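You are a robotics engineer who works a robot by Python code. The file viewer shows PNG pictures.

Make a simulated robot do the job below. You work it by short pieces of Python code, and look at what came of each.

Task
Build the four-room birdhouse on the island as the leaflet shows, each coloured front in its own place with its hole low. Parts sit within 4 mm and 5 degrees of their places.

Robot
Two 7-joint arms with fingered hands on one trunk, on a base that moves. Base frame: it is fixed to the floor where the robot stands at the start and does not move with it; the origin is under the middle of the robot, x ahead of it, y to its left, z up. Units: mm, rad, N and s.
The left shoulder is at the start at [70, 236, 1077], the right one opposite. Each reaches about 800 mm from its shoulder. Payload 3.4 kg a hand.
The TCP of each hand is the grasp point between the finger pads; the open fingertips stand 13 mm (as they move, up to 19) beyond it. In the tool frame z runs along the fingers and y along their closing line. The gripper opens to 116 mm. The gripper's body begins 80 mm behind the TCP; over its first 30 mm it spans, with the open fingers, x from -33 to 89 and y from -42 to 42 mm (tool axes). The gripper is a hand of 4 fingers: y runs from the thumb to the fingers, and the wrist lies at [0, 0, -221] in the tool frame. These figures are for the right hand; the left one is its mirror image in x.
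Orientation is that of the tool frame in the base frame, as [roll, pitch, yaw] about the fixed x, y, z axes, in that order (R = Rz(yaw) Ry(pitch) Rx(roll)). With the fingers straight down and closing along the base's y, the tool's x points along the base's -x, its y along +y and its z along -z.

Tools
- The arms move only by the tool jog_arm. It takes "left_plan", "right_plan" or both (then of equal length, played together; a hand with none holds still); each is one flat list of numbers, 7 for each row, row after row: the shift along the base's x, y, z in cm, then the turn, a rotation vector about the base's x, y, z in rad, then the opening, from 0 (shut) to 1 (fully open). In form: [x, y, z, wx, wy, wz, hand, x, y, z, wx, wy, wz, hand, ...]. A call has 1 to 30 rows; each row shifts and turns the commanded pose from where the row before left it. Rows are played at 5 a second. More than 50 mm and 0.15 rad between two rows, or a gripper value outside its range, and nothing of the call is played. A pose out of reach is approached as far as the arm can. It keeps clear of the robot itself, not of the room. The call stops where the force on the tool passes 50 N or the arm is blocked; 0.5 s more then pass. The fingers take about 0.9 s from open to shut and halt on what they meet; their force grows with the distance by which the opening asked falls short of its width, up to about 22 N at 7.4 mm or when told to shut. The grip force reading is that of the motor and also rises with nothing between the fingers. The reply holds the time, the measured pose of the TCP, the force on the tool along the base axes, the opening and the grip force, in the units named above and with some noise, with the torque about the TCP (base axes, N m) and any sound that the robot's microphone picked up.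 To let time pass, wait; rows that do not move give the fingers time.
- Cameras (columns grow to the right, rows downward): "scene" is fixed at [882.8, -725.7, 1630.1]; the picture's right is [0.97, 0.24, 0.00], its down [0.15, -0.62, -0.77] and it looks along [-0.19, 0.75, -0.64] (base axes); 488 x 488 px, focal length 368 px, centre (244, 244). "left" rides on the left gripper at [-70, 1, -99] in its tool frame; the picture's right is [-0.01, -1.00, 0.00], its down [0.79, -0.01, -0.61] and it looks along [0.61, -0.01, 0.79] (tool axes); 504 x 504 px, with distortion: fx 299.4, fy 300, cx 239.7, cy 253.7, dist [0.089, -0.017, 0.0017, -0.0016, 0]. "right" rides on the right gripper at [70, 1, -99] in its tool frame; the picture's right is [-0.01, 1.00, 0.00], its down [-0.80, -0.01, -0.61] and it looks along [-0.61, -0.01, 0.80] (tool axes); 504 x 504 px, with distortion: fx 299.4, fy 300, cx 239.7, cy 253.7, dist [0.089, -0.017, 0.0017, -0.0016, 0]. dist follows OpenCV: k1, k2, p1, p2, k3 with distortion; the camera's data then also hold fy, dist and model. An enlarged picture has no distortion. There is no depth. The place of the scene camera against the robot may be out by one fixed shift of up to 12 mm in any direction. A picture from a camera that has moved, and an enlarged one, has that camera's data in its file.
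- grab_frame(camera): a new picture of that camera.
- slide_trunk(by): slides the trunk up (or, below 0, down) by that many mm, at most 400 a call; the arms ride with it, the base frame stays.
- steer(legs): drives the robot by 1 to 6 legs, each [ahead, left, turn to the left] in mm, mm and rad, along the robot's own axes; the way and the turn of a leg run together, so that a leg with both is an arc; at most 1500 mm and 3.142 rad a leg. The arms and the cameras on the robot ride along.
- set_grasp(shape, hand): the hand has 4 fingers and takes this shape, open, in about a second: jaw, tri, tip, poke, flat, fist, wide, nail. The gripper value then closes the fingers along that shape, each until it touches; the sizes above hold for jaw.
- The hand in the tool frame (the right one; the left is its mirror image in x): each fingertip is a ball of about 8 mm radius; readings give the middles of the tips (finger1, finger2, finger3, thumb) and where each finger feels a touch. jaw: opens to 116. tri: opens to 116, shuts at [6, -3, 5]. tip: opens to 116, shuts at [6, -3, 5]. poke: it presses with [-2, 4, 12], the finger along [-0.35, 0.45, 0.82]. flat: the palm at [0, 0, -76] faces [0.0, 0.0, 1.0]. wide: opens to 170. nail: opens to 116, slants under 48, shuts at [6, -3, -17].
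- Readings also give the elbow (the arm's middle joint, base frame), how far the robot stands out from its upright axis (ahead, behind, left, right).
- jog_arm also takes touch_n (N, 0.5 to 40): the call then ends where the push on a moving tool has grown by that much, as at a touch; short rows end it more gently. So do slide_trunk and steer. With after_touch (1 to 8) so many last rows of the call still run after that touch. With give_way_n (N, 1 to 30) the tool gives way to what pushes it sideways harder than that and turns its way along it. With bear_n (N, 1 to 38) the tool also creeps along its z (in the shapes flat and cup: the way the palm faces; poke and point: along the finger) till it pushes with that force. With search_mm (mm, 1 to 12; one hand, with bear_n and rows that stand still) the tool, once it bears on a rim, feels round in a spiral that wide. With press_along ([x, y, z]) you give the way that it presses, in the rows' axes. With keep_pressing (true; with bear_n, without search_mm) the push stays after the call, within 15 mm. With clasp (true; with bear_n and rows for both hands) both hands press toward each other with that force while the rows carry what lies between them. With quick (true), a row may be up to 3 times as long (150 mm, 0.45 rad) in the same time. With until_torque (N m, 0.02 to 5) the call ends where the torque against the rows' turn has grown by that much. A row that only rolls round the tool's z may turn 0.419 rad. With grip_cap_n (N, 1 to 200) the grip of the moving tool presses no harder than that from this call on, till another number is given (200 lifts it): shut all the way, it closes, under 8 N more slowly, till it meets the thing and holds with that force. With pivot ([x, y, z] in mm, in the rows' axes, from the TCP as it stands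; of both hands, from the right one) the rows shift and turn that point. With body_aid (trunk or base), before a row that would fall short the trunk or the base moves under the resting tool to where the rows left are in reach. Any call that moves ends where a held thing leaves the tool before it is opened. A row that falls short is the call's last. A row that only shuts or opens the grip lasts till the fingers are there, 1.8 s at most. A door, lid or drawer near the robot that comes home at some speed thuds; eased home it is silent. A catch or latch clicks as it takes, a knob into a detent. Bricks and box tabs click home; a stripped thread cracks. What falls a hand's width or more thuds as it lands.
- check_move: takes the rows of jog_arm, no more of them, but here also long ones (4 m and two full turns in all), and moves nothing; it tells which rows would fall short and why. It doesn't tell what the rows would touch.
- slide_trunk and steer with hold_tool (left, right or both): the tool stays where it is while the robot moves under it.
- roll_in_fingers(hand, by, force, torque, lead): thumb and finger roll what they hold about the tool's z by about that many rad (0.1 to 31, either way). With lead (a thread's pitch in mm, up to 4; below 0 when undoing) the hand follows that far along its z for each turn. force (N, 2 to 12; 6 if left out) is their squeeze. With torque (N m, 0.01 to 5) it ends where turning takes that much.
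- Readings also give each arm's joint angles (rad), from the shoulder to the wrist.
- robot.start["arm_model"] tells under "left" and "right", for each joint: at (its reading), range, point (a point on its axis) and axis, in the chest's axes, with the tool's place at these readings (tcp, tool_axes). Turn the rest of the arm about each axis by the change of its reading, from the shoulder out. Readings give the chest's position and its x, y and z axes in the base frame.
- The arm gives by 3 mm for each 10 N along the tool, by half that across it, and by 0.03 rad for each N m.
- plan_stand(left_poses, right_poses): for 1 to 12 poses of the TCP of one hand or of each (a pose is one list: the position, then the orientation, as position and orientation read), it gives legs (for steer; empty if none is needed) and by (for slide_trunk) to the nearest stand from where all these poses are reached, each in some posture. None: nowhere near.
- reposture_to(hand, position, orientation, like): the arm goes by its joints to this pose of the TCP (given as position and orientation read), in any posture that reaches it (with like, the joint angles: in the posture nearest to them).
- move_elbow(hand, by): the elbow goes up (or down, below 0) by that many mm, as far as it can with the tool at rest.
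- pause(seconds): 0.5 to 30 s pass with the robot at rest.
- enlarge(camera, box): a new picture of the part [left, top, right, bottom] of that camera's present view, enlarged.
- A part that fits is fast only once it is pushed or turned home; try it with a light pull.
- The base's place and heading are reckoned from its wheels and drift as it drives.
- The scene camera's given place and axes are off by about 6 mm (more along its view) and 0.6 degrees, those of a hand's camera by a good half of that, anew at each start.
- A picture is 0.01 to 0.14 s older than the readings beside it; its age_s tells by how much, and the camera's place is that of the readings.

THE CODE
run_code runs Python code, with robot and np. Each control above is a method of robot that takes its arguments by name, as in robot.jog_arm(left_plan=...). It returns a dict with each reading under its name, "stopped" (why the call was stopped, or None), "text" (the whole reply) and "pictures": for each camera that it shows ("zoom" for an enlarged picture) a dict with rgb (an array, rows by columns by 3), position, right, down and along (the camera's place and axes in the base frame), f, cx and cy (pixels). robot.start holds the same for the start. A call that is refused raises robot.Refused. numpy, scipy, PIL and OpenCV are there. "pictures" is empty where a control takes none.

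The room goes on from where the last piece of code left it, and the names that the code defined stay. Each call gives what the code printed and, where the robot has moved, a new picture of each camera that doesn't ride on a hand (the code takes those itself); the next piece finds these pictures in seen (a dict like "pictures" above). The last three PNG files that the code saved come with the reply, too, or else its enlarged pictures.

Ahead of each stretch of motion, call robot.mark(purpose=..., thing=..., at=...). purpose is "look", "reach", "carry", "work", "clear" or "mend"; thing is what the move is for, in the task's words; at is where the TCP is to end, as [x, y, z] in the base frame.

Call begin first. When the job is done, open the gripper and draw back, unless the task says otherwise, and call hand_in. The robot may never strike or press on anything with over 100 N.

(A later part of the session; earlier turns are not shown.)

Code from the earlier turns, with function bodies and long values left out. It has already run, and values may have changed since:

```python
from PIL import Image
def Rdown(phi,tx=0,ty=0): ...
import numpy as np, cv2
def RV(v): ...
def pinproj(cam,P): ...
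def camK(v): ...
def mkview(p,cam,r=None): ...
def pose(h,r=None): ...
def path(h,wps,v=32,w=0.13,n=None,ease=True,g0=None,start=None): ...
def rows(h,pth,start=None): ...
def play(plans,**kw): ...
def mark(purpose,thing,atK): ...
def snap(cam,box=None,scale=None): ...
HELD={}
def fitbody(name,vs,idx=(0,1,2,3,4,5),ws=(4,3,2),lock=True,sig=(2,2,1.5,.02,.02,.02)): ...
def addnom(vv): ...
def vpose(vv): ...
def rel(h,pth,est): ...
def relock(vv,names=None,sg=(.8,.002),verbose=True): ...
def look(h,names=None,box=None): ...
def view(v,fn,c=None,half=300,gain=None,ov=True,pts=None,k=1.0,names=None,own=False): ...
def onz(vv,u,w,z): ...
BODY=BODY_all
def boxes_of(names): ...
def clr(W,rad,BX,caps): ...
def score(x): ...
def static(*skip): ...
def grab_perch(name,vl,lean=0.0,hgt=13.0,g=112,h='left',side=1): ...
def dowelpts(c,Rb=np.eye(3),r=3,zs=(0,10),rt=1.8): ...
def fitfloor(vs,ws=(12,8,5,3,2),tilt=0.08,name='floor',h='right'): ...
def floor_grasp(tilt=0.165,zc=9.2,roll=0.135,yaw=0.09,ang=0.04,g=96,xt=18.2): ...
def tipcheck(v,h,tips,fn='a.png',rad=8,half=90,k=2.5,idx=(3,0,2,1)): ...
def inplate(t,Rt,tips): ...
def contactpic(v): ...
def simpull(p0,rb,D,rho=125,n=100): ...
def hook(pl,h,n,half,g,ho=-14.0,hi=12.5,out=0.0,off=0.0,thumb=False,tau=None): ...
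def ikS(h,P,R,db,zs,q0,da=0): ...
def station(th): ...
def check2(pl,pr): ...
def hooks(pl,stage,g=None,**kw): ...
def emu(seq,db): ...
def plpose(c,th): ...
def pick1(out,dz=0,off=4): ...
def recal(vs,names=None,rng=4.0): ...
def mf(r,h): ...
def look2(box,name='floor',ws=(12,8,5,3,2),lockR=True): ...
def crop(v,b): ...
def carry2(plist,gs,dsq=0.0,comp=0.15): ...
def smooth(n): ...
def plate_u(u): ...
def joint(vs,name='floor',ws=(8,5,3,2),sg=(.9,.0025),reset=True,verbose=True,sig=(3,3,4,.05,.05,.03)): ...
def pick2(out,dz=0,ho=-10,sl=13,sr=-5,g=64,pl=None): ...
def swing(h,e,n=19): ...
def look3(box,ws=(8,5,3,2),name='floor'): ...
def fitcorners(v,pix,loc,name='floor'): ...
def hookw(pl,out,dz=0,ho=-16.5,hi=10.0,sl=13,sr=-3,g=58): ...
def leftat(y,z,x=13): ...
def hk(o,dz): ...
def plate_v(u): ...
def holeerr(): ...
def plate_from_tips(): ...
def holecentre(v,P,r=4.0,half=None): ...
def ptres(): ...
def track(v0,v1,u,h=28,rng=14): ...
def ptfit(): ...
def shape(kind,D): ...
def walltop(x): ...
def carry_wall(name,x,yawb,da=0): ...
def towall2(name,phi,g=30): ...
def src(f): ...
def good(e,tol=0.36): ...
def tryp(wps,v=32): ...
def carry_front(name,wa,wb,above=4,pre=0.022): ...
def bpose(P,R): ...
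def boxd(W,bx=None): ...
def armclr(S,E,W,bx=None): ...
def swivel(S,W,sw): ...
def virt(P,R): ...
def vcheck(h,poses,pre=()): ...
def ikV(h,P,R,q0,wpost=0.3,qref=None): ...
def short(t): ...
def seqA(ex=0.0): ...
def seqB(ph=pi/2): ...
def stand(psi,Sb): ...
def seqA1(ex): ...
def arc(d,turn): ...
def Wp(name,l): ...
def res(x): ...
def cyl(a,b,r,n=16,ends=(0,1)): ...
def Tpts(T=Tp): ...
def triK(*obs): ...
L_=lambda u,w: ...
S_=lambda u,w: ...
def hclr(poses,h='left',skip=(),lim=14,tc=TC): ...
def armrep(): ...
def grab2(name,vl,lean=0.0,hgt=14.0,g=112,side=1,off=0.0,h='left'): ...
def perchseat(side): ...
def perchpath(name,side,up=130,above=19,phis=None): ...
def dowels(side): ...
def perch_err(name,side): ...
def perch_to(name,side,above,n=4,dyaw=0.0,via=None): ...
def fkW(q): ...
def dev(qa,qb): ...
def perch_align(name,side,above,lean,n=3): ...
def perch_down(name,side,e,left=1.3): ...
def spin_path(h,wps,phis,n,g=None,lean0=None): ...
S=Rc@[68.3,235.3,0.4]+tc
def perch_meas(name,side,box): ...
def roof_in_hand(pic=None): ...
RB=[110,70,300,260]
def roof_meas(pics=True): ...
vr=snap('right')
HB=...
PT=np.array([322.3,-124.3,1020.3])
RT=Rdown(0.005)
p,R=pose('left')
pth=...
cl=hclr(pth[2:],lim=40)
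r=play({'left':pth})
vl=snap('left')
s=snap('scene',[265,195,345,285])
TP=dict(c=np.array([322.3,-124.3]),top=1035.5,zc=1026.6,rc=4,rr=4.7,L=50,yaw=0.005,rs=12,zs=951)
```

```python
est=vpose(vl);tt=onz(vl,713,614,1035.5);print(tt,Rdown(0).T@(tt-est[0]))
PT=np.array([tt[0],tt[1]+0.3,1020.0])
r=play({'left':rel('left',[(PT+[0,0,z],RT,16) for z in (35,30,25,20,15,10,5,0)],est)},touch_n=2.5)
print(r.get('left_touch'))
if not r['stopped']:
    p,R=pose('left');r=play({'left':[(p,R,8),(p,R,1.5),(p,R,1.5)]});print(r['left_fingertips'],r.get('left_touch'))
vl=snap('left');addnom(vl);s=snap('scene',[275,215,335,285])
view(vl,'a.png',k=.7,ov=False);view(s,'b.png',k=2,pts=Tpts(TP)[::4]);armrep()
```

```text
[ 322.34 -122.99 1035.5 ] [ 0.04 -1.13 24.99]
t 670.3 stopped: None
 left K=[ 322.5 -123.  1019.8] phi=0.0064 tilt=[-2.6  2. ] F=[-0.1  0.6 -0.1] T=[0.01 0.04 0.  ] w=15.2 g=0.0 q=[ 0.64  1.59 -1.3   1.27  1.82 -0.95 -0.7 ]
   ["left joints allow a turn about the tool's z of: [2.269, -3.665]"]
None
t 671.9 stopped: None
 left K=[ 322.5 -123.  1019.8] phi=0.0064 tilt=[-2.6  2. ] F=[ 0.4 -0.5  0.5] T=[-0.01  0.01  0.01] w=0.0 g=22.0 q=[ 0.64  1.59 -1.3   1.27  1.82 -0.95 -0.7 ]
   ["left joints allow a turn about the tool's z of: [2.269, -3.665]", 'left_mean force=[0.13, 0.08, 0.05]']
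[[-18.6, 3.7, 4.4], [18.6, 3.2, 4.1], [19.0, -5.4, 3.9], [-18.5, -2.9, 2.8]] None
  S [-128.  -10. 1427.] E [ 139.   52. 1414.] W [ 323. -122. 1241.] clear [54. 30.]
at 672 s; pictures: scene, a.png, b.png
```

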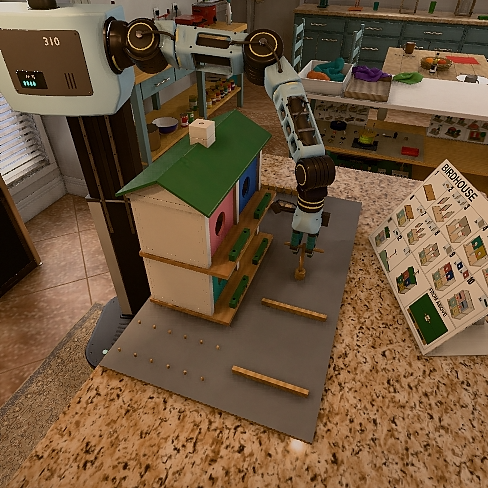

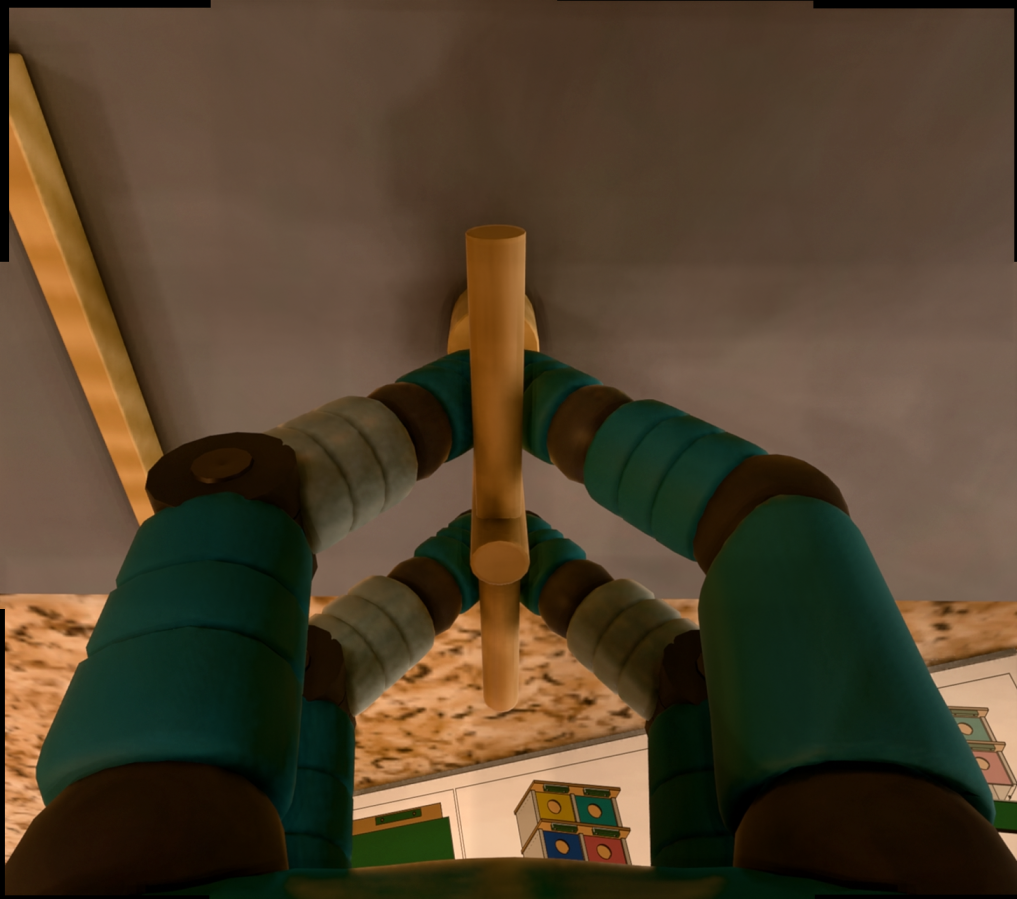

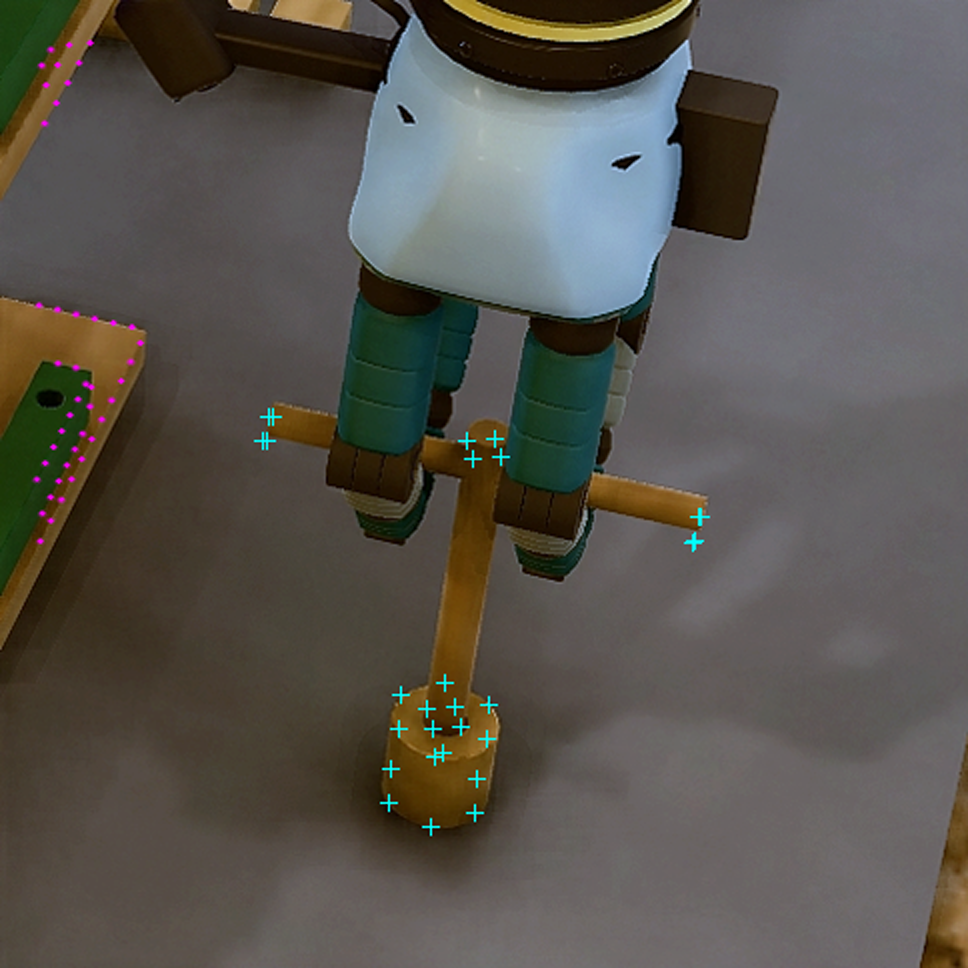

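```python
p,R=pose('left');mark('carry','T-perch',[85,-175,1405])
r=play({'left':[(p+[0,0,z],R,0) for z in (3,8,14,20,26,33,40,44)]})
vl=snap('left');addnom(vl);s=snap('scene',[275,205,335,285])
view(vl,'a.png',k=.7,ov=False);view(s,'b.png',k=2,ov=False)
```

```text
t 674.0 stopped: None
 left K=[ 322.7 -122.4 1063.5] phi=0.0064 tilt=[-2.6  2. ] F=[ 0.5  0.2 -0.2] T=[-0.    0.01  0.03] w=0.0 g=21.6 q=[ 0.67  1.68 -1.25  1.36  1.81 -1.03 -0.67]
   ["left joints allow a turn about the tool's z of: [2.269, -3.665]"]
at 674 s; pictures: scene, a.png, b.png
```

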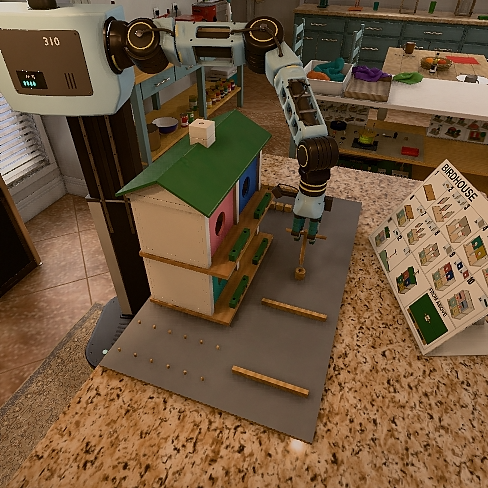

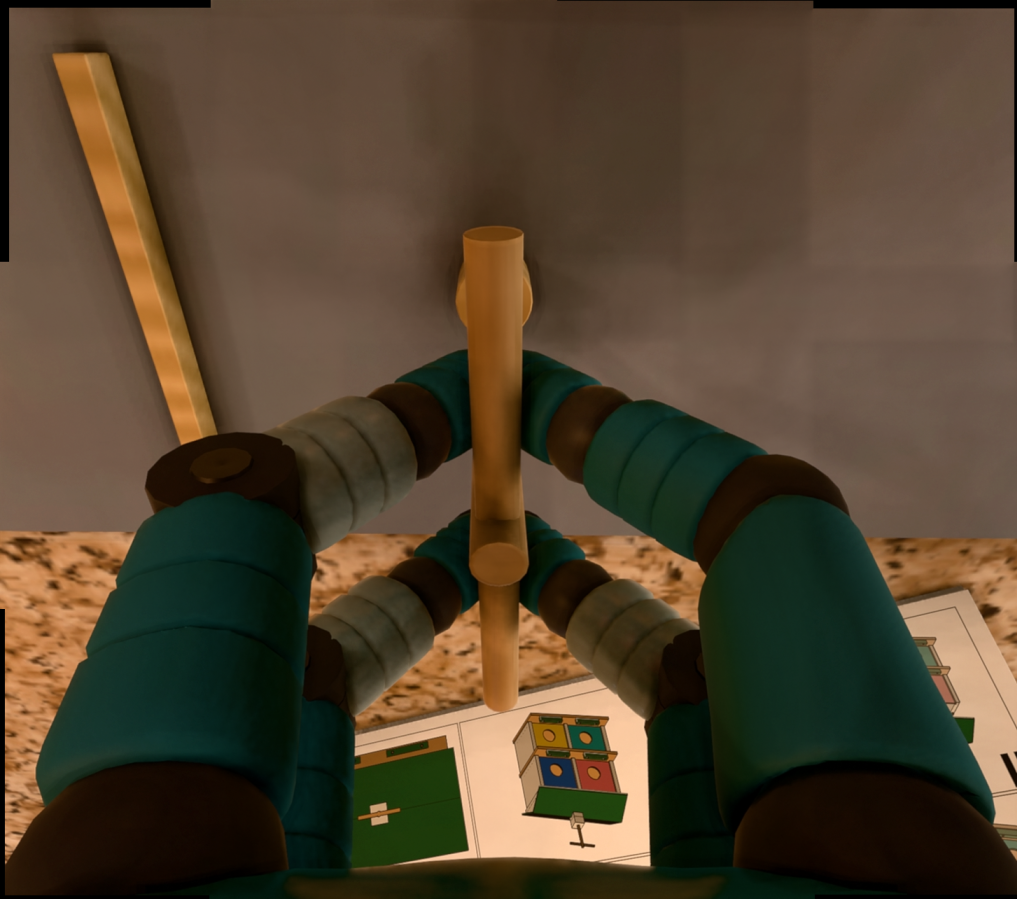

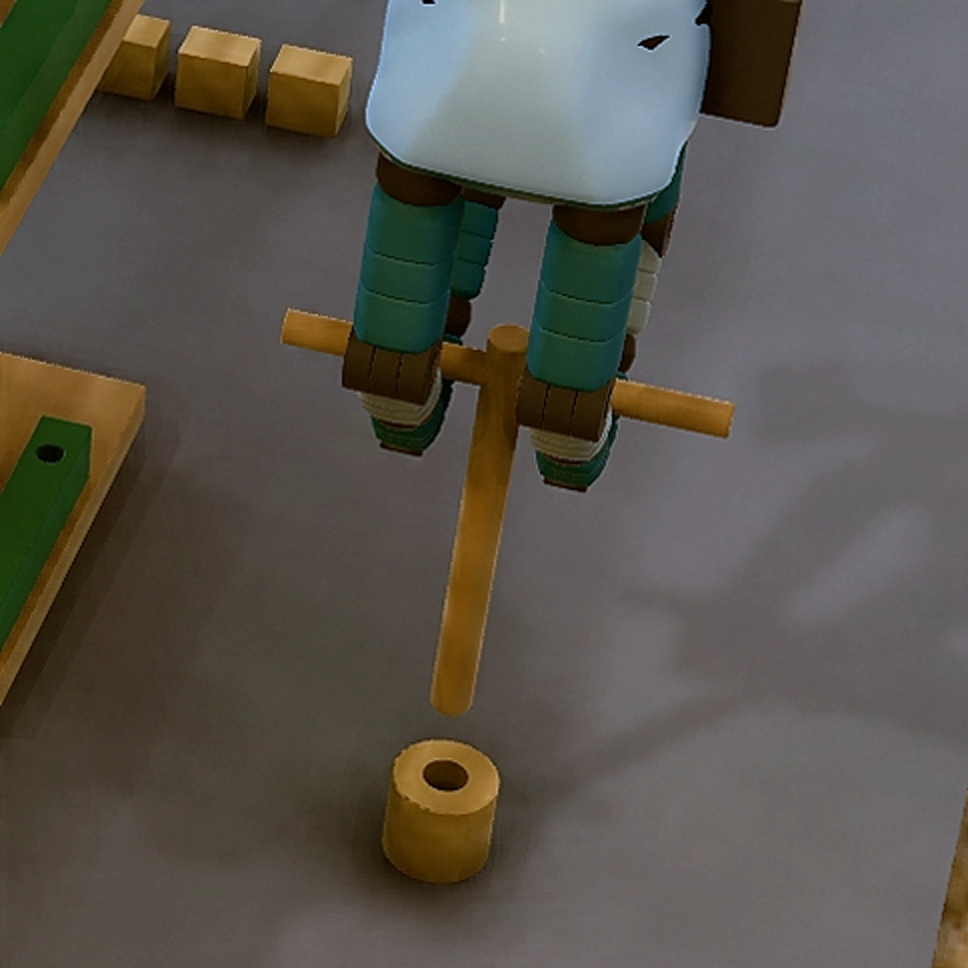

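```python
HOLE=Wp('roof',[0,0,32.2]);print(HOLE)
p,R=pose('left');RC_=Rdown(BODY['roof']['p'][5]);P=HOLE+[0,0,91+9]
pth=path('left',[(p+[0,0,40],R,None,0),([312,-132,1415],Rdown(0.85),None,70),(P+[22,3,9],RC_,None,14),(P,RC_)],n=27)
t=robot.check_move(left_plan=rows('left',pth+[(P-[0,0,40],RC_,0)]))['text'];print(t)
TPs=np.array([[0,0,z] for z in range(-19,92,5)]+[[x,0,-10] for x in range(-50,51,10)],float)
BX=boxes_of(['roof','floor','c4','c3']);o={}
for a,b,_ in pth:
    for k,v in clr(TPs@b.T+a,5,BX,{}).items(): o[k]=min(o.get(k,1e9),round(float(v),1))
print(o,hclr(pth,lim=40,tc={}))
assert t.startswith('every')
r=play({'left':pth+[pth[-1]]});armrep()
def Tviews():
    s=snap('scene',[172,85,232,145]);vr=snap('right');addnom(vr);relock(vr,names=['base','floor','w1','w2','w3','w4','w5','w6','b1','b2','b3','b4','roof'],verbose=False)
    return s,vr
s,vr=Tviews();vl=snap('left');addnom(vl)
view(s,'a.png',k=2.2);view(vr,'b.png',c=HOLE+[0,0,40],half=130,k=3.5);view(vl,'c.png',k=.6)
```

```text
[  85.06 -174.93 1332.49]
every row is in reach
left fingertips at the last pose, as now bent (base frame): [[610.0, -56.0, 1391.0], [613.0, -18.0, 1391.0], [605.0, -17.0, 1391.0], [603.0, -55.0, 1392.0]]
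{'roof': 4.0, 'floor': 57.8, 'c4': 60.8, 'c3': 100.7} {}
t 680.5 stopped: None
 left K=[  85.4 -174.8 1433.6] phi=1.5694 tilt=[7.  6.6] F=[-0.6 -0.3 -1.3] T=[0.02 0.02 0.  ] w=0.0 g=22.4 q=[ 0.56  2.33 -0.16  2.03  2.38 -1.7   1.49]
   ["left joints allow a turn about the tool's z of: [4.712, -1.571]"]
  S [-129.   -9. 1427.] E [  42.  119. 1598.] W [  87. -176. 1655.] clear [142. 257.]
b.png offset 600 939 k 3.5
at 681 s; pictures: scene, a.png, b.png, c.png
```

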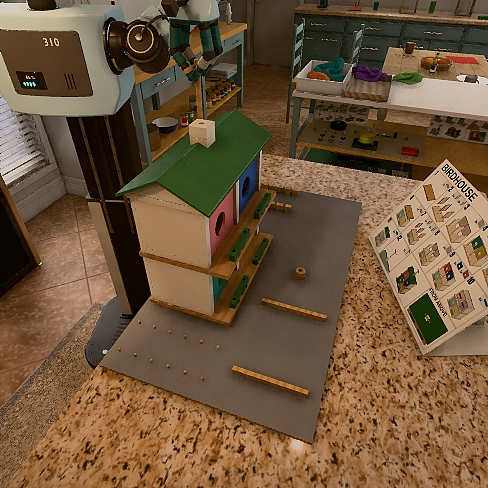

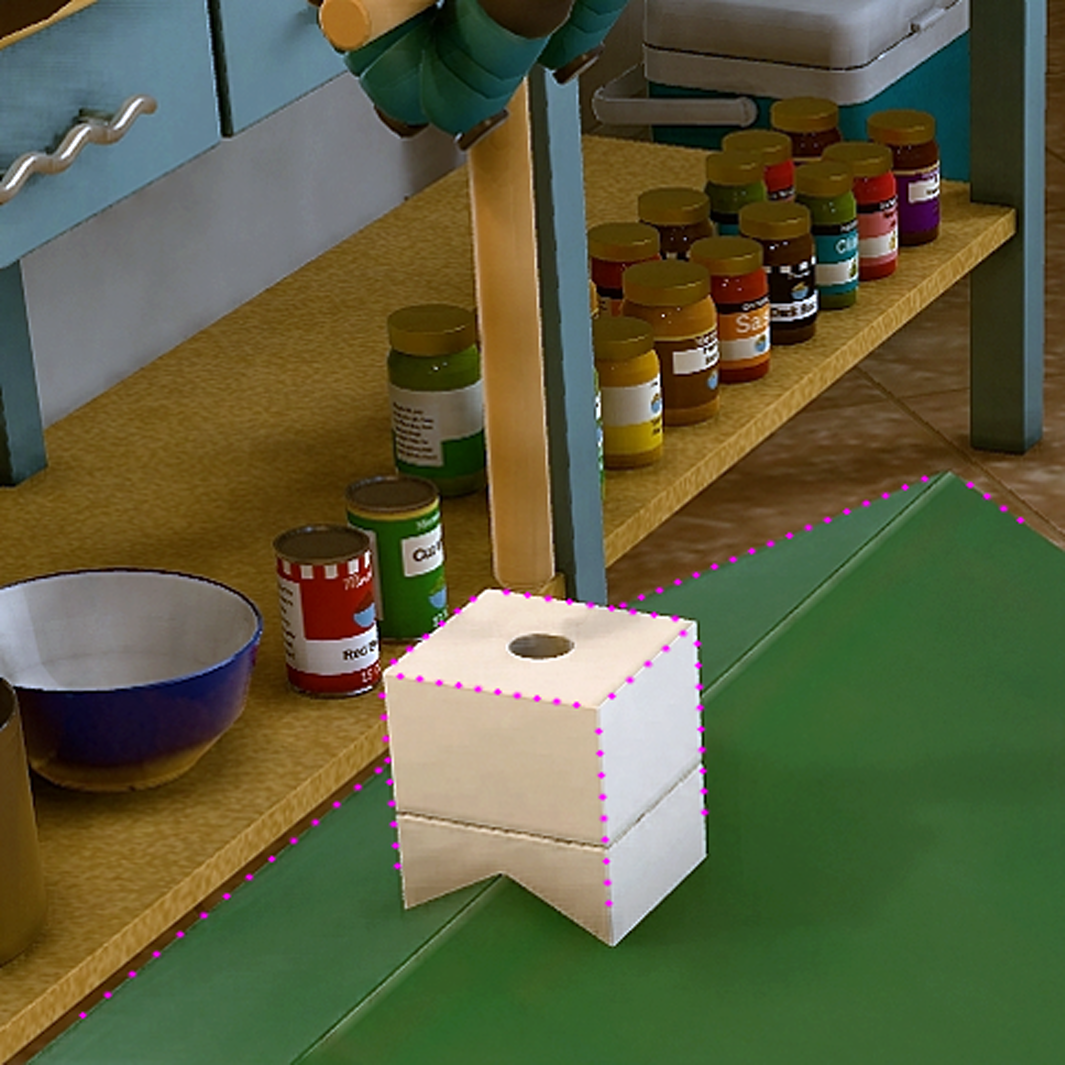

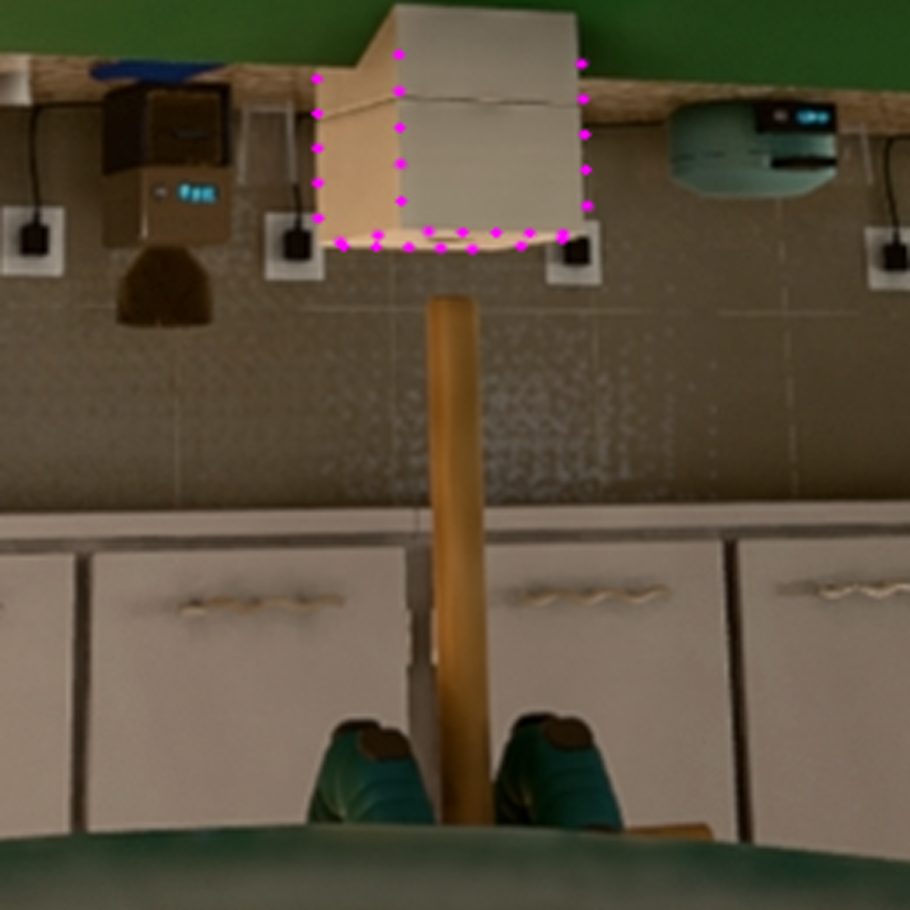

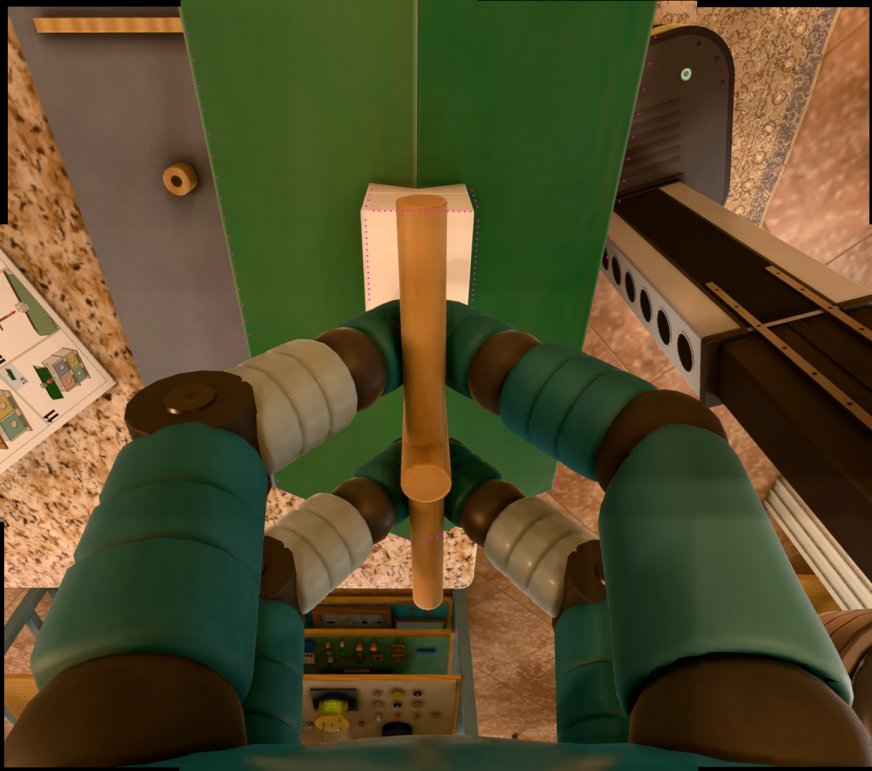

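```python
tip=triK((s,524/2.2,577/2.2),(vr,600+453/3.5,939+299/3.5));hole=triK((s,541/2.2,646/2.2),(vr,600+451/3.5,939+239/3.5));print(tip,hole,tip[0]-hole[0])
def zoomr(c,half=22):
    cam=camK(vr);u=pinproj(cam,np.array([c]))[0][0];k=504/1453
    return u
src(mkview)
print(camK(vr)['f'],camK(vr)['cx'],camK(vr)['cy'],camK(s)['f'])
v2=snap('right',[215,345,285,415]);v2['n'][:]=vr['n'];print(v2['rgb'].shape)
view(v2,'a.png',k=2,pts=np.array([tip[0],hole[0]]))
```

```text
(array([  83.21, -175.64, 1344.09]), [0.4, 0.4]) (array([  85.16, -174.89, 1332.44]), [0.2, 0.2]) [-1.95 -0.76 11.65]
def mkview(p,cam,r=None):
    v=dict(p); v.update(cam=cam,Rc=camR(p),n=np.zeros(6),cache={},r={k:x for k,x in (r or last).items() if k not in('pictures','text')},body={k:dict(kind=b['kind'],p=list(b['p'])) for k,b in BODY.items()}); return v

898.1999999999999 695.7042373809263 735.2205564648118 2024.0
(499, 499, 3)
at 681 s; pictures: a.png
```

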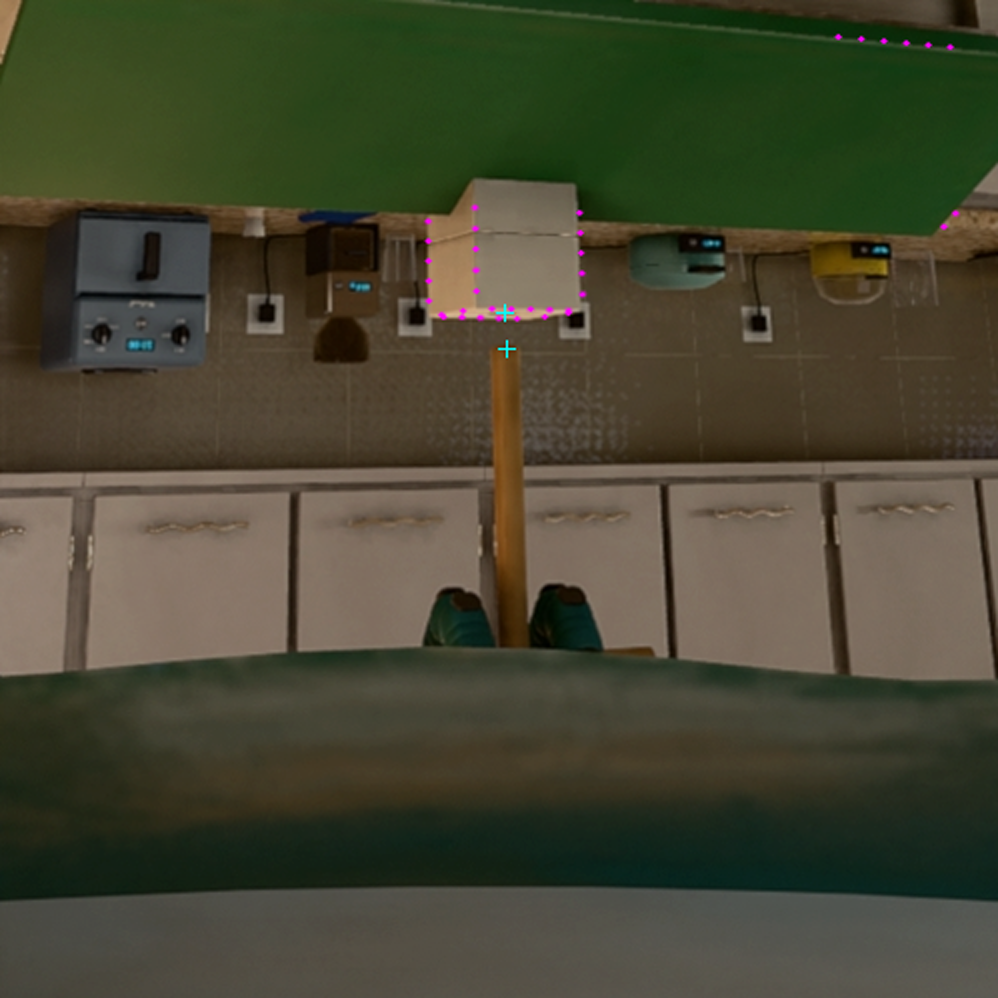

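```python
p,R=pose('left');d=np.array([1.95,0.76,-9.6])
r=play({'left':[(p+d*[0.5,0.5,0.3],R,0),(p+d*[1,1,0.7],R,0),(p+d,R,0),(p+d,R,0)]})
def tipviews():
    s=snap('scene',[192,112,214,134]);vr=snap('right');addnom(vr);relock(vr,names=['base','floor','w1','w2','w3','w4','w5','w6','b1','b2','b3','b4','roof'],verbose=False)
    a=view(s,None,c=HOLE+[0,0,6],half=50,k=7,ov=False);b=view(vr,None,c=HOLE+[0,0,6],half=35,k=10,ov=False)
    Image.fromarray(np.hstack([a,b])).save('a.png')
    off=[]
    for vv,hf in ((s,50),(vr,35)):
        u=pinproj(camK(vv),np.array([HOLE+[0,0,6]]))[0][0].astype(int);sh=np.array(vv['rgb']).shape;off.append((int(np.clip(u[0],hf,sh[1]-hf))-hf,int(np.clip(u[1],hf,sh[0]-hf))-hf))
    print(off,np.array(s['rgb']).shape);return s,vr,off
s,vr,off=tipviews()
```

```text
t 681.9 stopped: None
 left K=[  85.8 -172.2 1423.7] phi=1.5714 tilt=[ 1.  -0.6] F=[-0.2  0.3  0.4] T=[-0.04 -0.01  0.  ] w=0.0 g=21.3 q=[ 0.59  2.32 -0.2   2.06  2.35 -1.68  1.5 ]
   ["left joints allow a turn about the tool's z of: [4.712, -1.571]"]
[(188, 184), (693, 981)] (484, 484, 3)
at 682 s; pictures: scene, a.png
```

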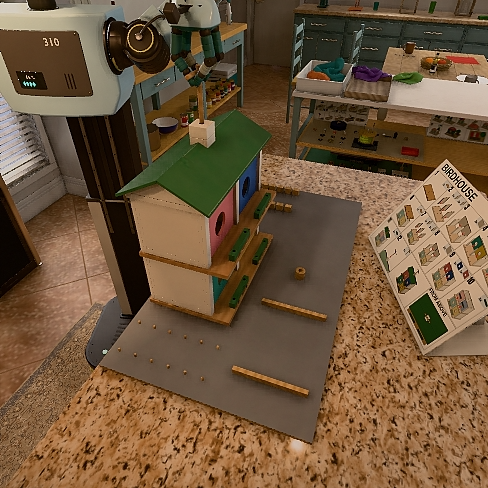

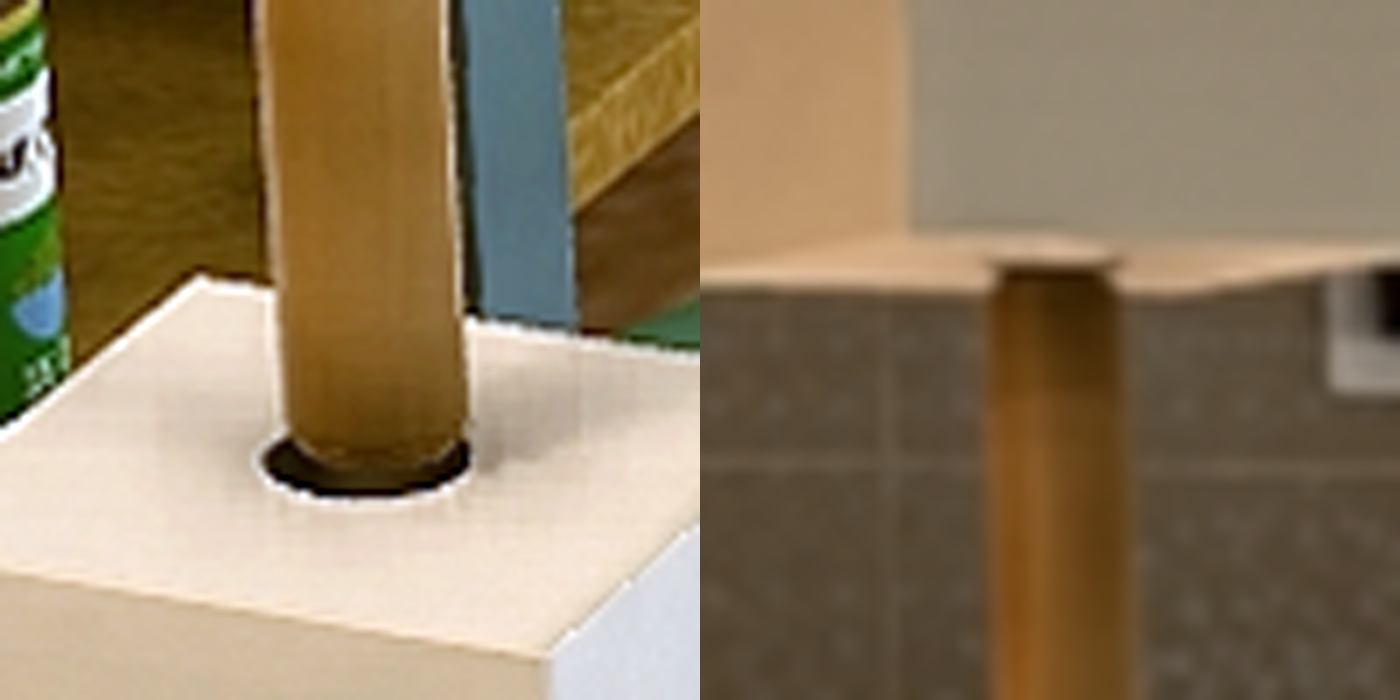

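```python
p,R=pose('left');mark('work','T-perch',p-[0,0,27])
r=play({'left':[(p+[-0.4,-0.5,-z],R,0) for z in (0.3,1.8,4,6.5,9)]},touch_n=2.5)
s=snap('scene',[172,70,232,145]);vl=snap('left');addnom(vl)
view(s,'a.png',k=2,ov=False);view(vl,'b.png',k=.6,ov=False)
```

```text
t 683.3 stopped: None
 left K=[  86.3 -173.4 1416. ] phi=1.5694 tilt=[3.  0.6] F=[-1.6 -0.3  0.5] T=[-0.02  0.02 -0.01] w=0.0 g=21.8 q=[ 0.59  2.31 -0.22  2.08  2.34 -1.66  1.5 ]
   ["left joints allow a turn about the tool's z of: [4.712, -1.571]"]
at 683 s; pictures: scene, a.png, b.png
```

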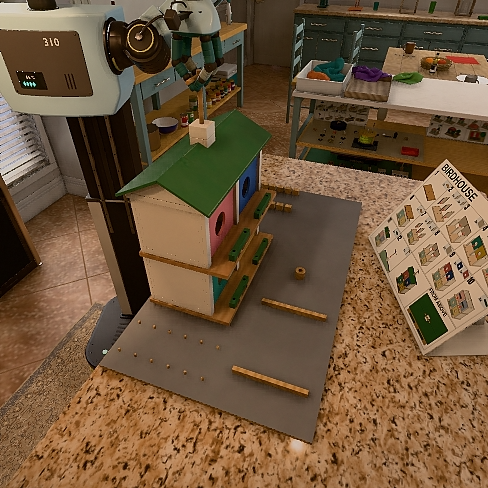

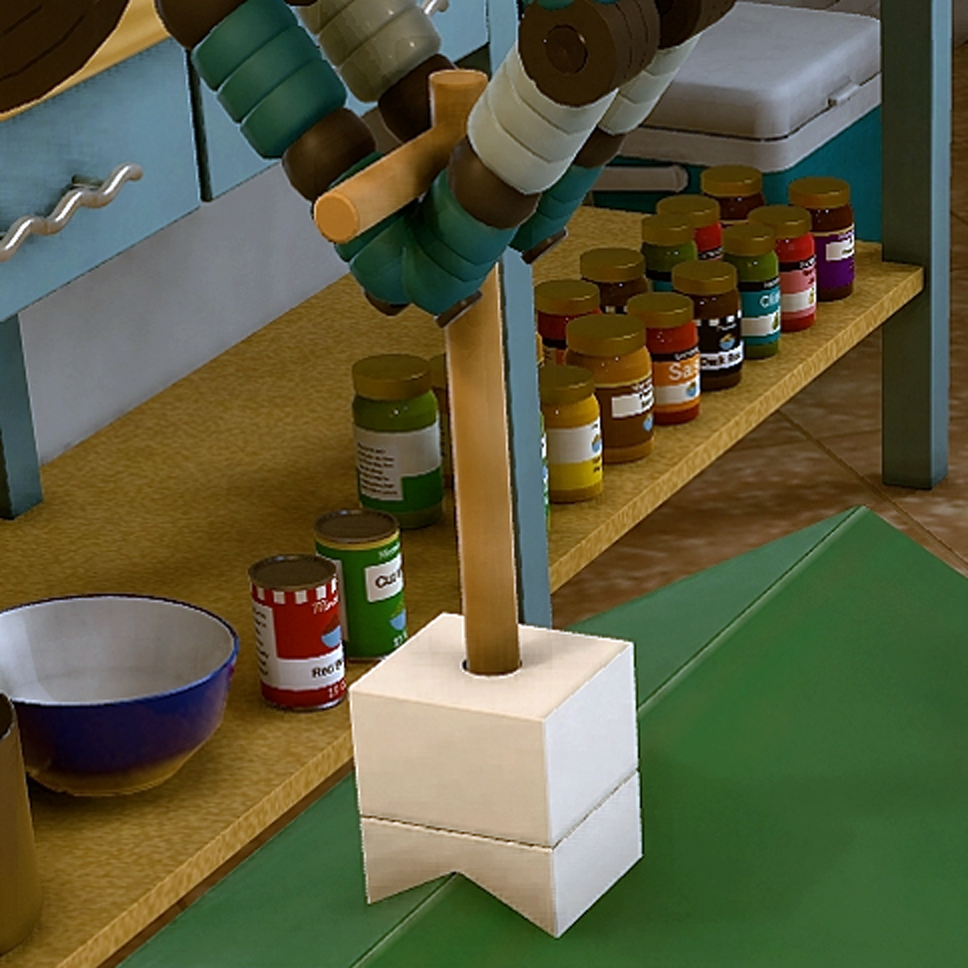

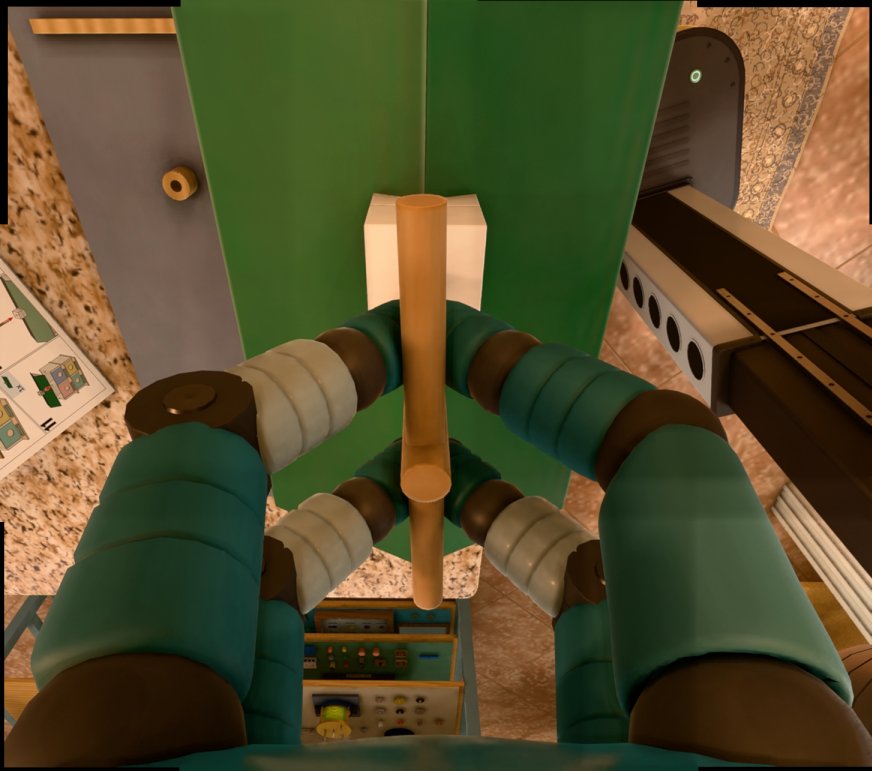

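```python
relock(vl,['roof']);t,Rt=vpose(vl);zb=t[2]+10
A_=onz(vl,421.5/.6,202/.6,zb);B_=onz(vl,428/.6,597/.6,zb);yT=np.arctan2(*(B_-A_)[[1,0]]);print(t,A_,B_,np.linalg.norm(B_-A_),yT,(A_+B_)/2-HOLE)
dy=BODY['roof']['p'][5]-yT;c=((A_+B_)/2-HOLE)[:2];print(dy)
assert abs(dy)<0.06 and np.linalg.norm(c)<3
p,R=pose('left');zs=(2,5.5,9,12.5,16,19)
r=play({'left':[(p+np.r_[-c*0.7*z/19,-z],RV([0,0,dy*z/19])@R,0) for z in zs]},touch_n=2.5)
s=snap('scene',[172,70,232,145]);vl=snap('left');addnom(vl);relock(vl,['roof']);print(vpose(vl)[0])
view(s,'a.png',k=2,ov=False);view(vl,'b.png',k=.6,ov=False)
```

```text
left n 74 med 0.58 in1px 0.77
[  85.64 -174.81 1416.08] [  86.73 -223.96 1426.08] [  83.75 -124.94 1426.08] 99.07054408061143 1.600812463200425 [ 0.18  0.48 93.59]
-0.030880446249186733
t 684.9 stopped: None
 left K=[  86.  -173.1 1395.7] phi=1.5404 tilt=[6.  0.4] F=[-0.5 -0.9 -0.4] T=[ 0.01  0.04 -0.03] w=0.0 g=22.1 q=[ 0.61  2.29 -0.26  2.12  2.3  -1.62  1.49]
   ["left joints allow a turn about the tool's z of: [4.712, -1.571]"]
  left n 72 med 0.47 in1px 0.76
[  85.95 -175.28 1396.61]
at 685 s; pictures: scene, a.png, b.png
```

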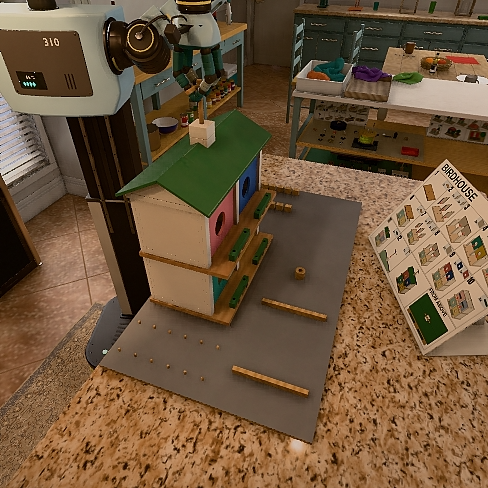

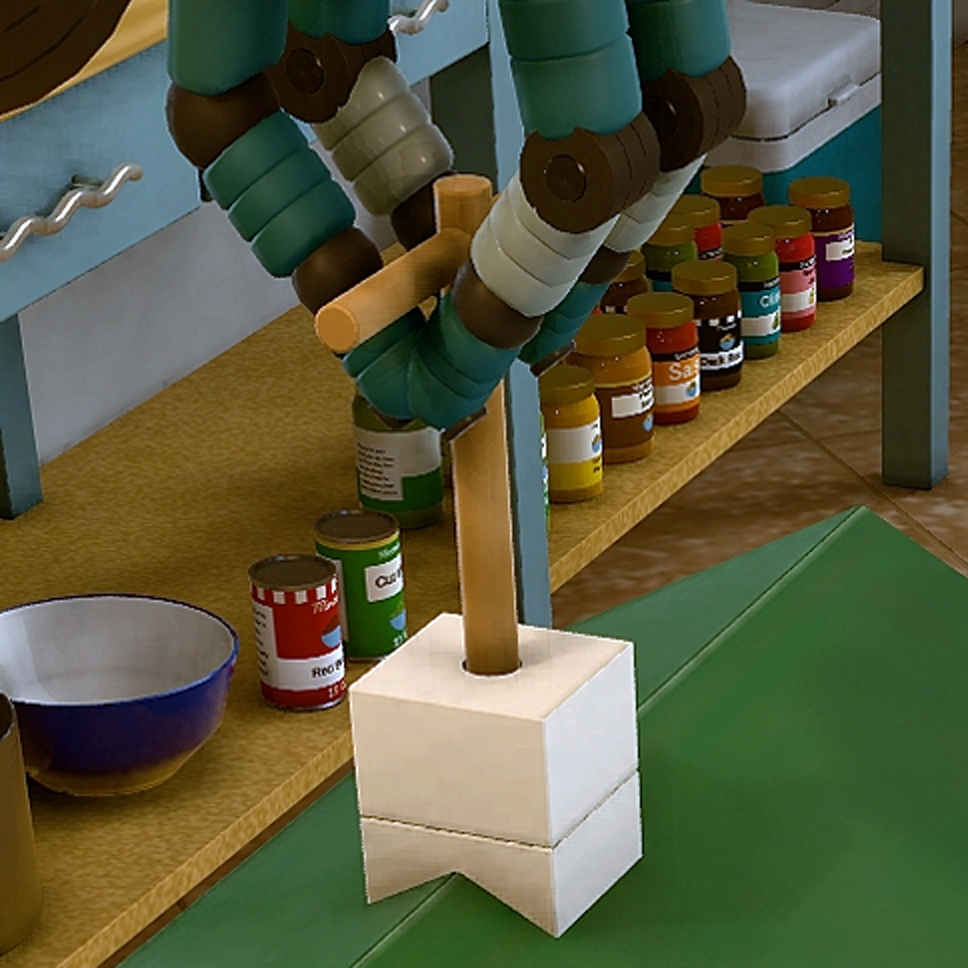

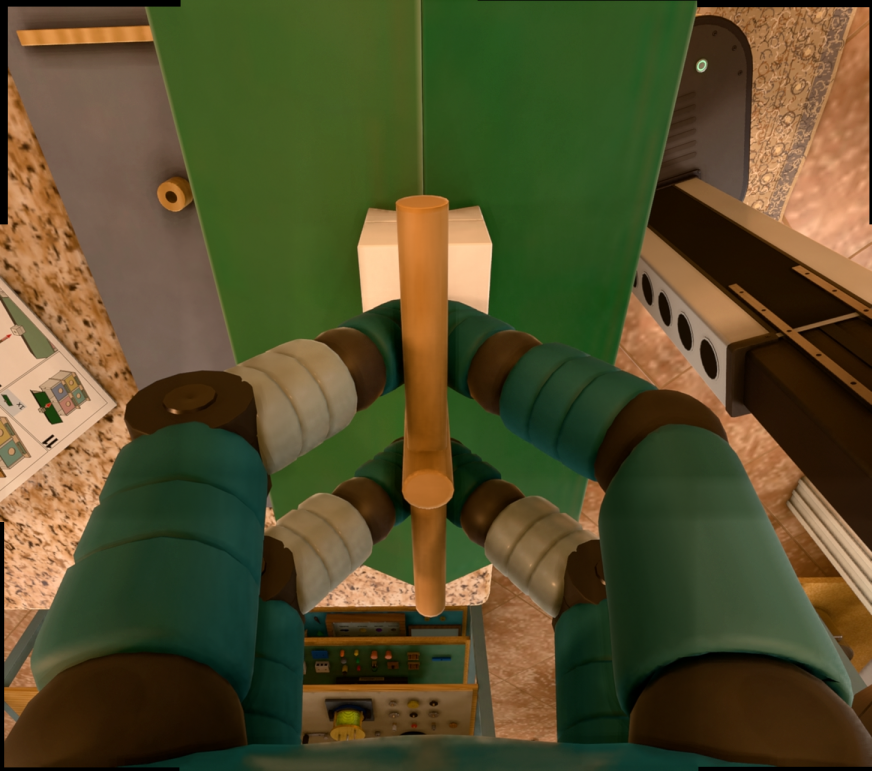

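```python
p,R=pose('left');mark('clear','T-perch',[-130,-330,1440])
r=play({'left':[(p,R,8),(p,R,18),(p,R,30),(p,R,30)]});print(r.get('left_touch'),r['left_fingertips'])
s=snap('scene',[172,70,232,145]);vl=snap('left');addnom(vl);relock(vl,['roof'])
view(s,'a.png',k=2,ov=False);view(vl,'b.png',k=.8,ov=False)
p,R=pose('left')
pth=path('left',[(p+[0,0,52],R,30,12),([-130,-330,1440],Rdown(1.2),116)],v=30)
print([a.round().tolist() for a,_,_ in pth],robot.check_move(left_plan=rows('left',pth))['text'])
```

```text
t 687.3 stopped: None
 left K=[  85.9 -172.9 1395.8] phi=1.5404 tilt=[6.  0.4] F=[-0.2  1.2  1. ] T=[ 0.03  0.02 -0.03] w=27.9 g=0.0 q=[ 0.61  2.29 -0.26  2.12  2.3  -1.62  1.49]
   ["left joints allow a turn about the tool's z of: [4.712, -1.571]", 'left_mean force=[0.01, 0.1, -0.21]']
None [[-19.3, 22.5, 5.5], [18.3, 23.2, 5.3], [19.0, -23.3, 4.6], [-19.1, -23.0, 4.4]]
  left n 102 med 0.58 in1px 0.86
[[86.0, -173.0, 1404.0], [86.0, -173.0, 1424.0], [78.0, -179.0, 1447.0], [55.0, -195.0, 1447.0], [32.0, -212.0, 1446.0], [9.0, -229.0, 1445.0], [-14.0, -246.0, 1444.0], [-38.0, -263.0, 1443.0], [-61.0, -280.0, 1443.0], [-84.0, -296.0, 1442.0], [-107.0, -313.0, 1441.0], [-123.0, -325.0, 1440.0], [-130.0, -330.0, 1440.0]] every row is in reach
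left fingertips at the last pose, as now bent (base frame): [[388.0, -195.0, 1437.0], [406.0, -161.0, 1437.0], [366.0, -139.0, 1437.0], [347.0, -173.0, 1437.0]]
at 687 s; pictures: scene, a.png, b.png
```

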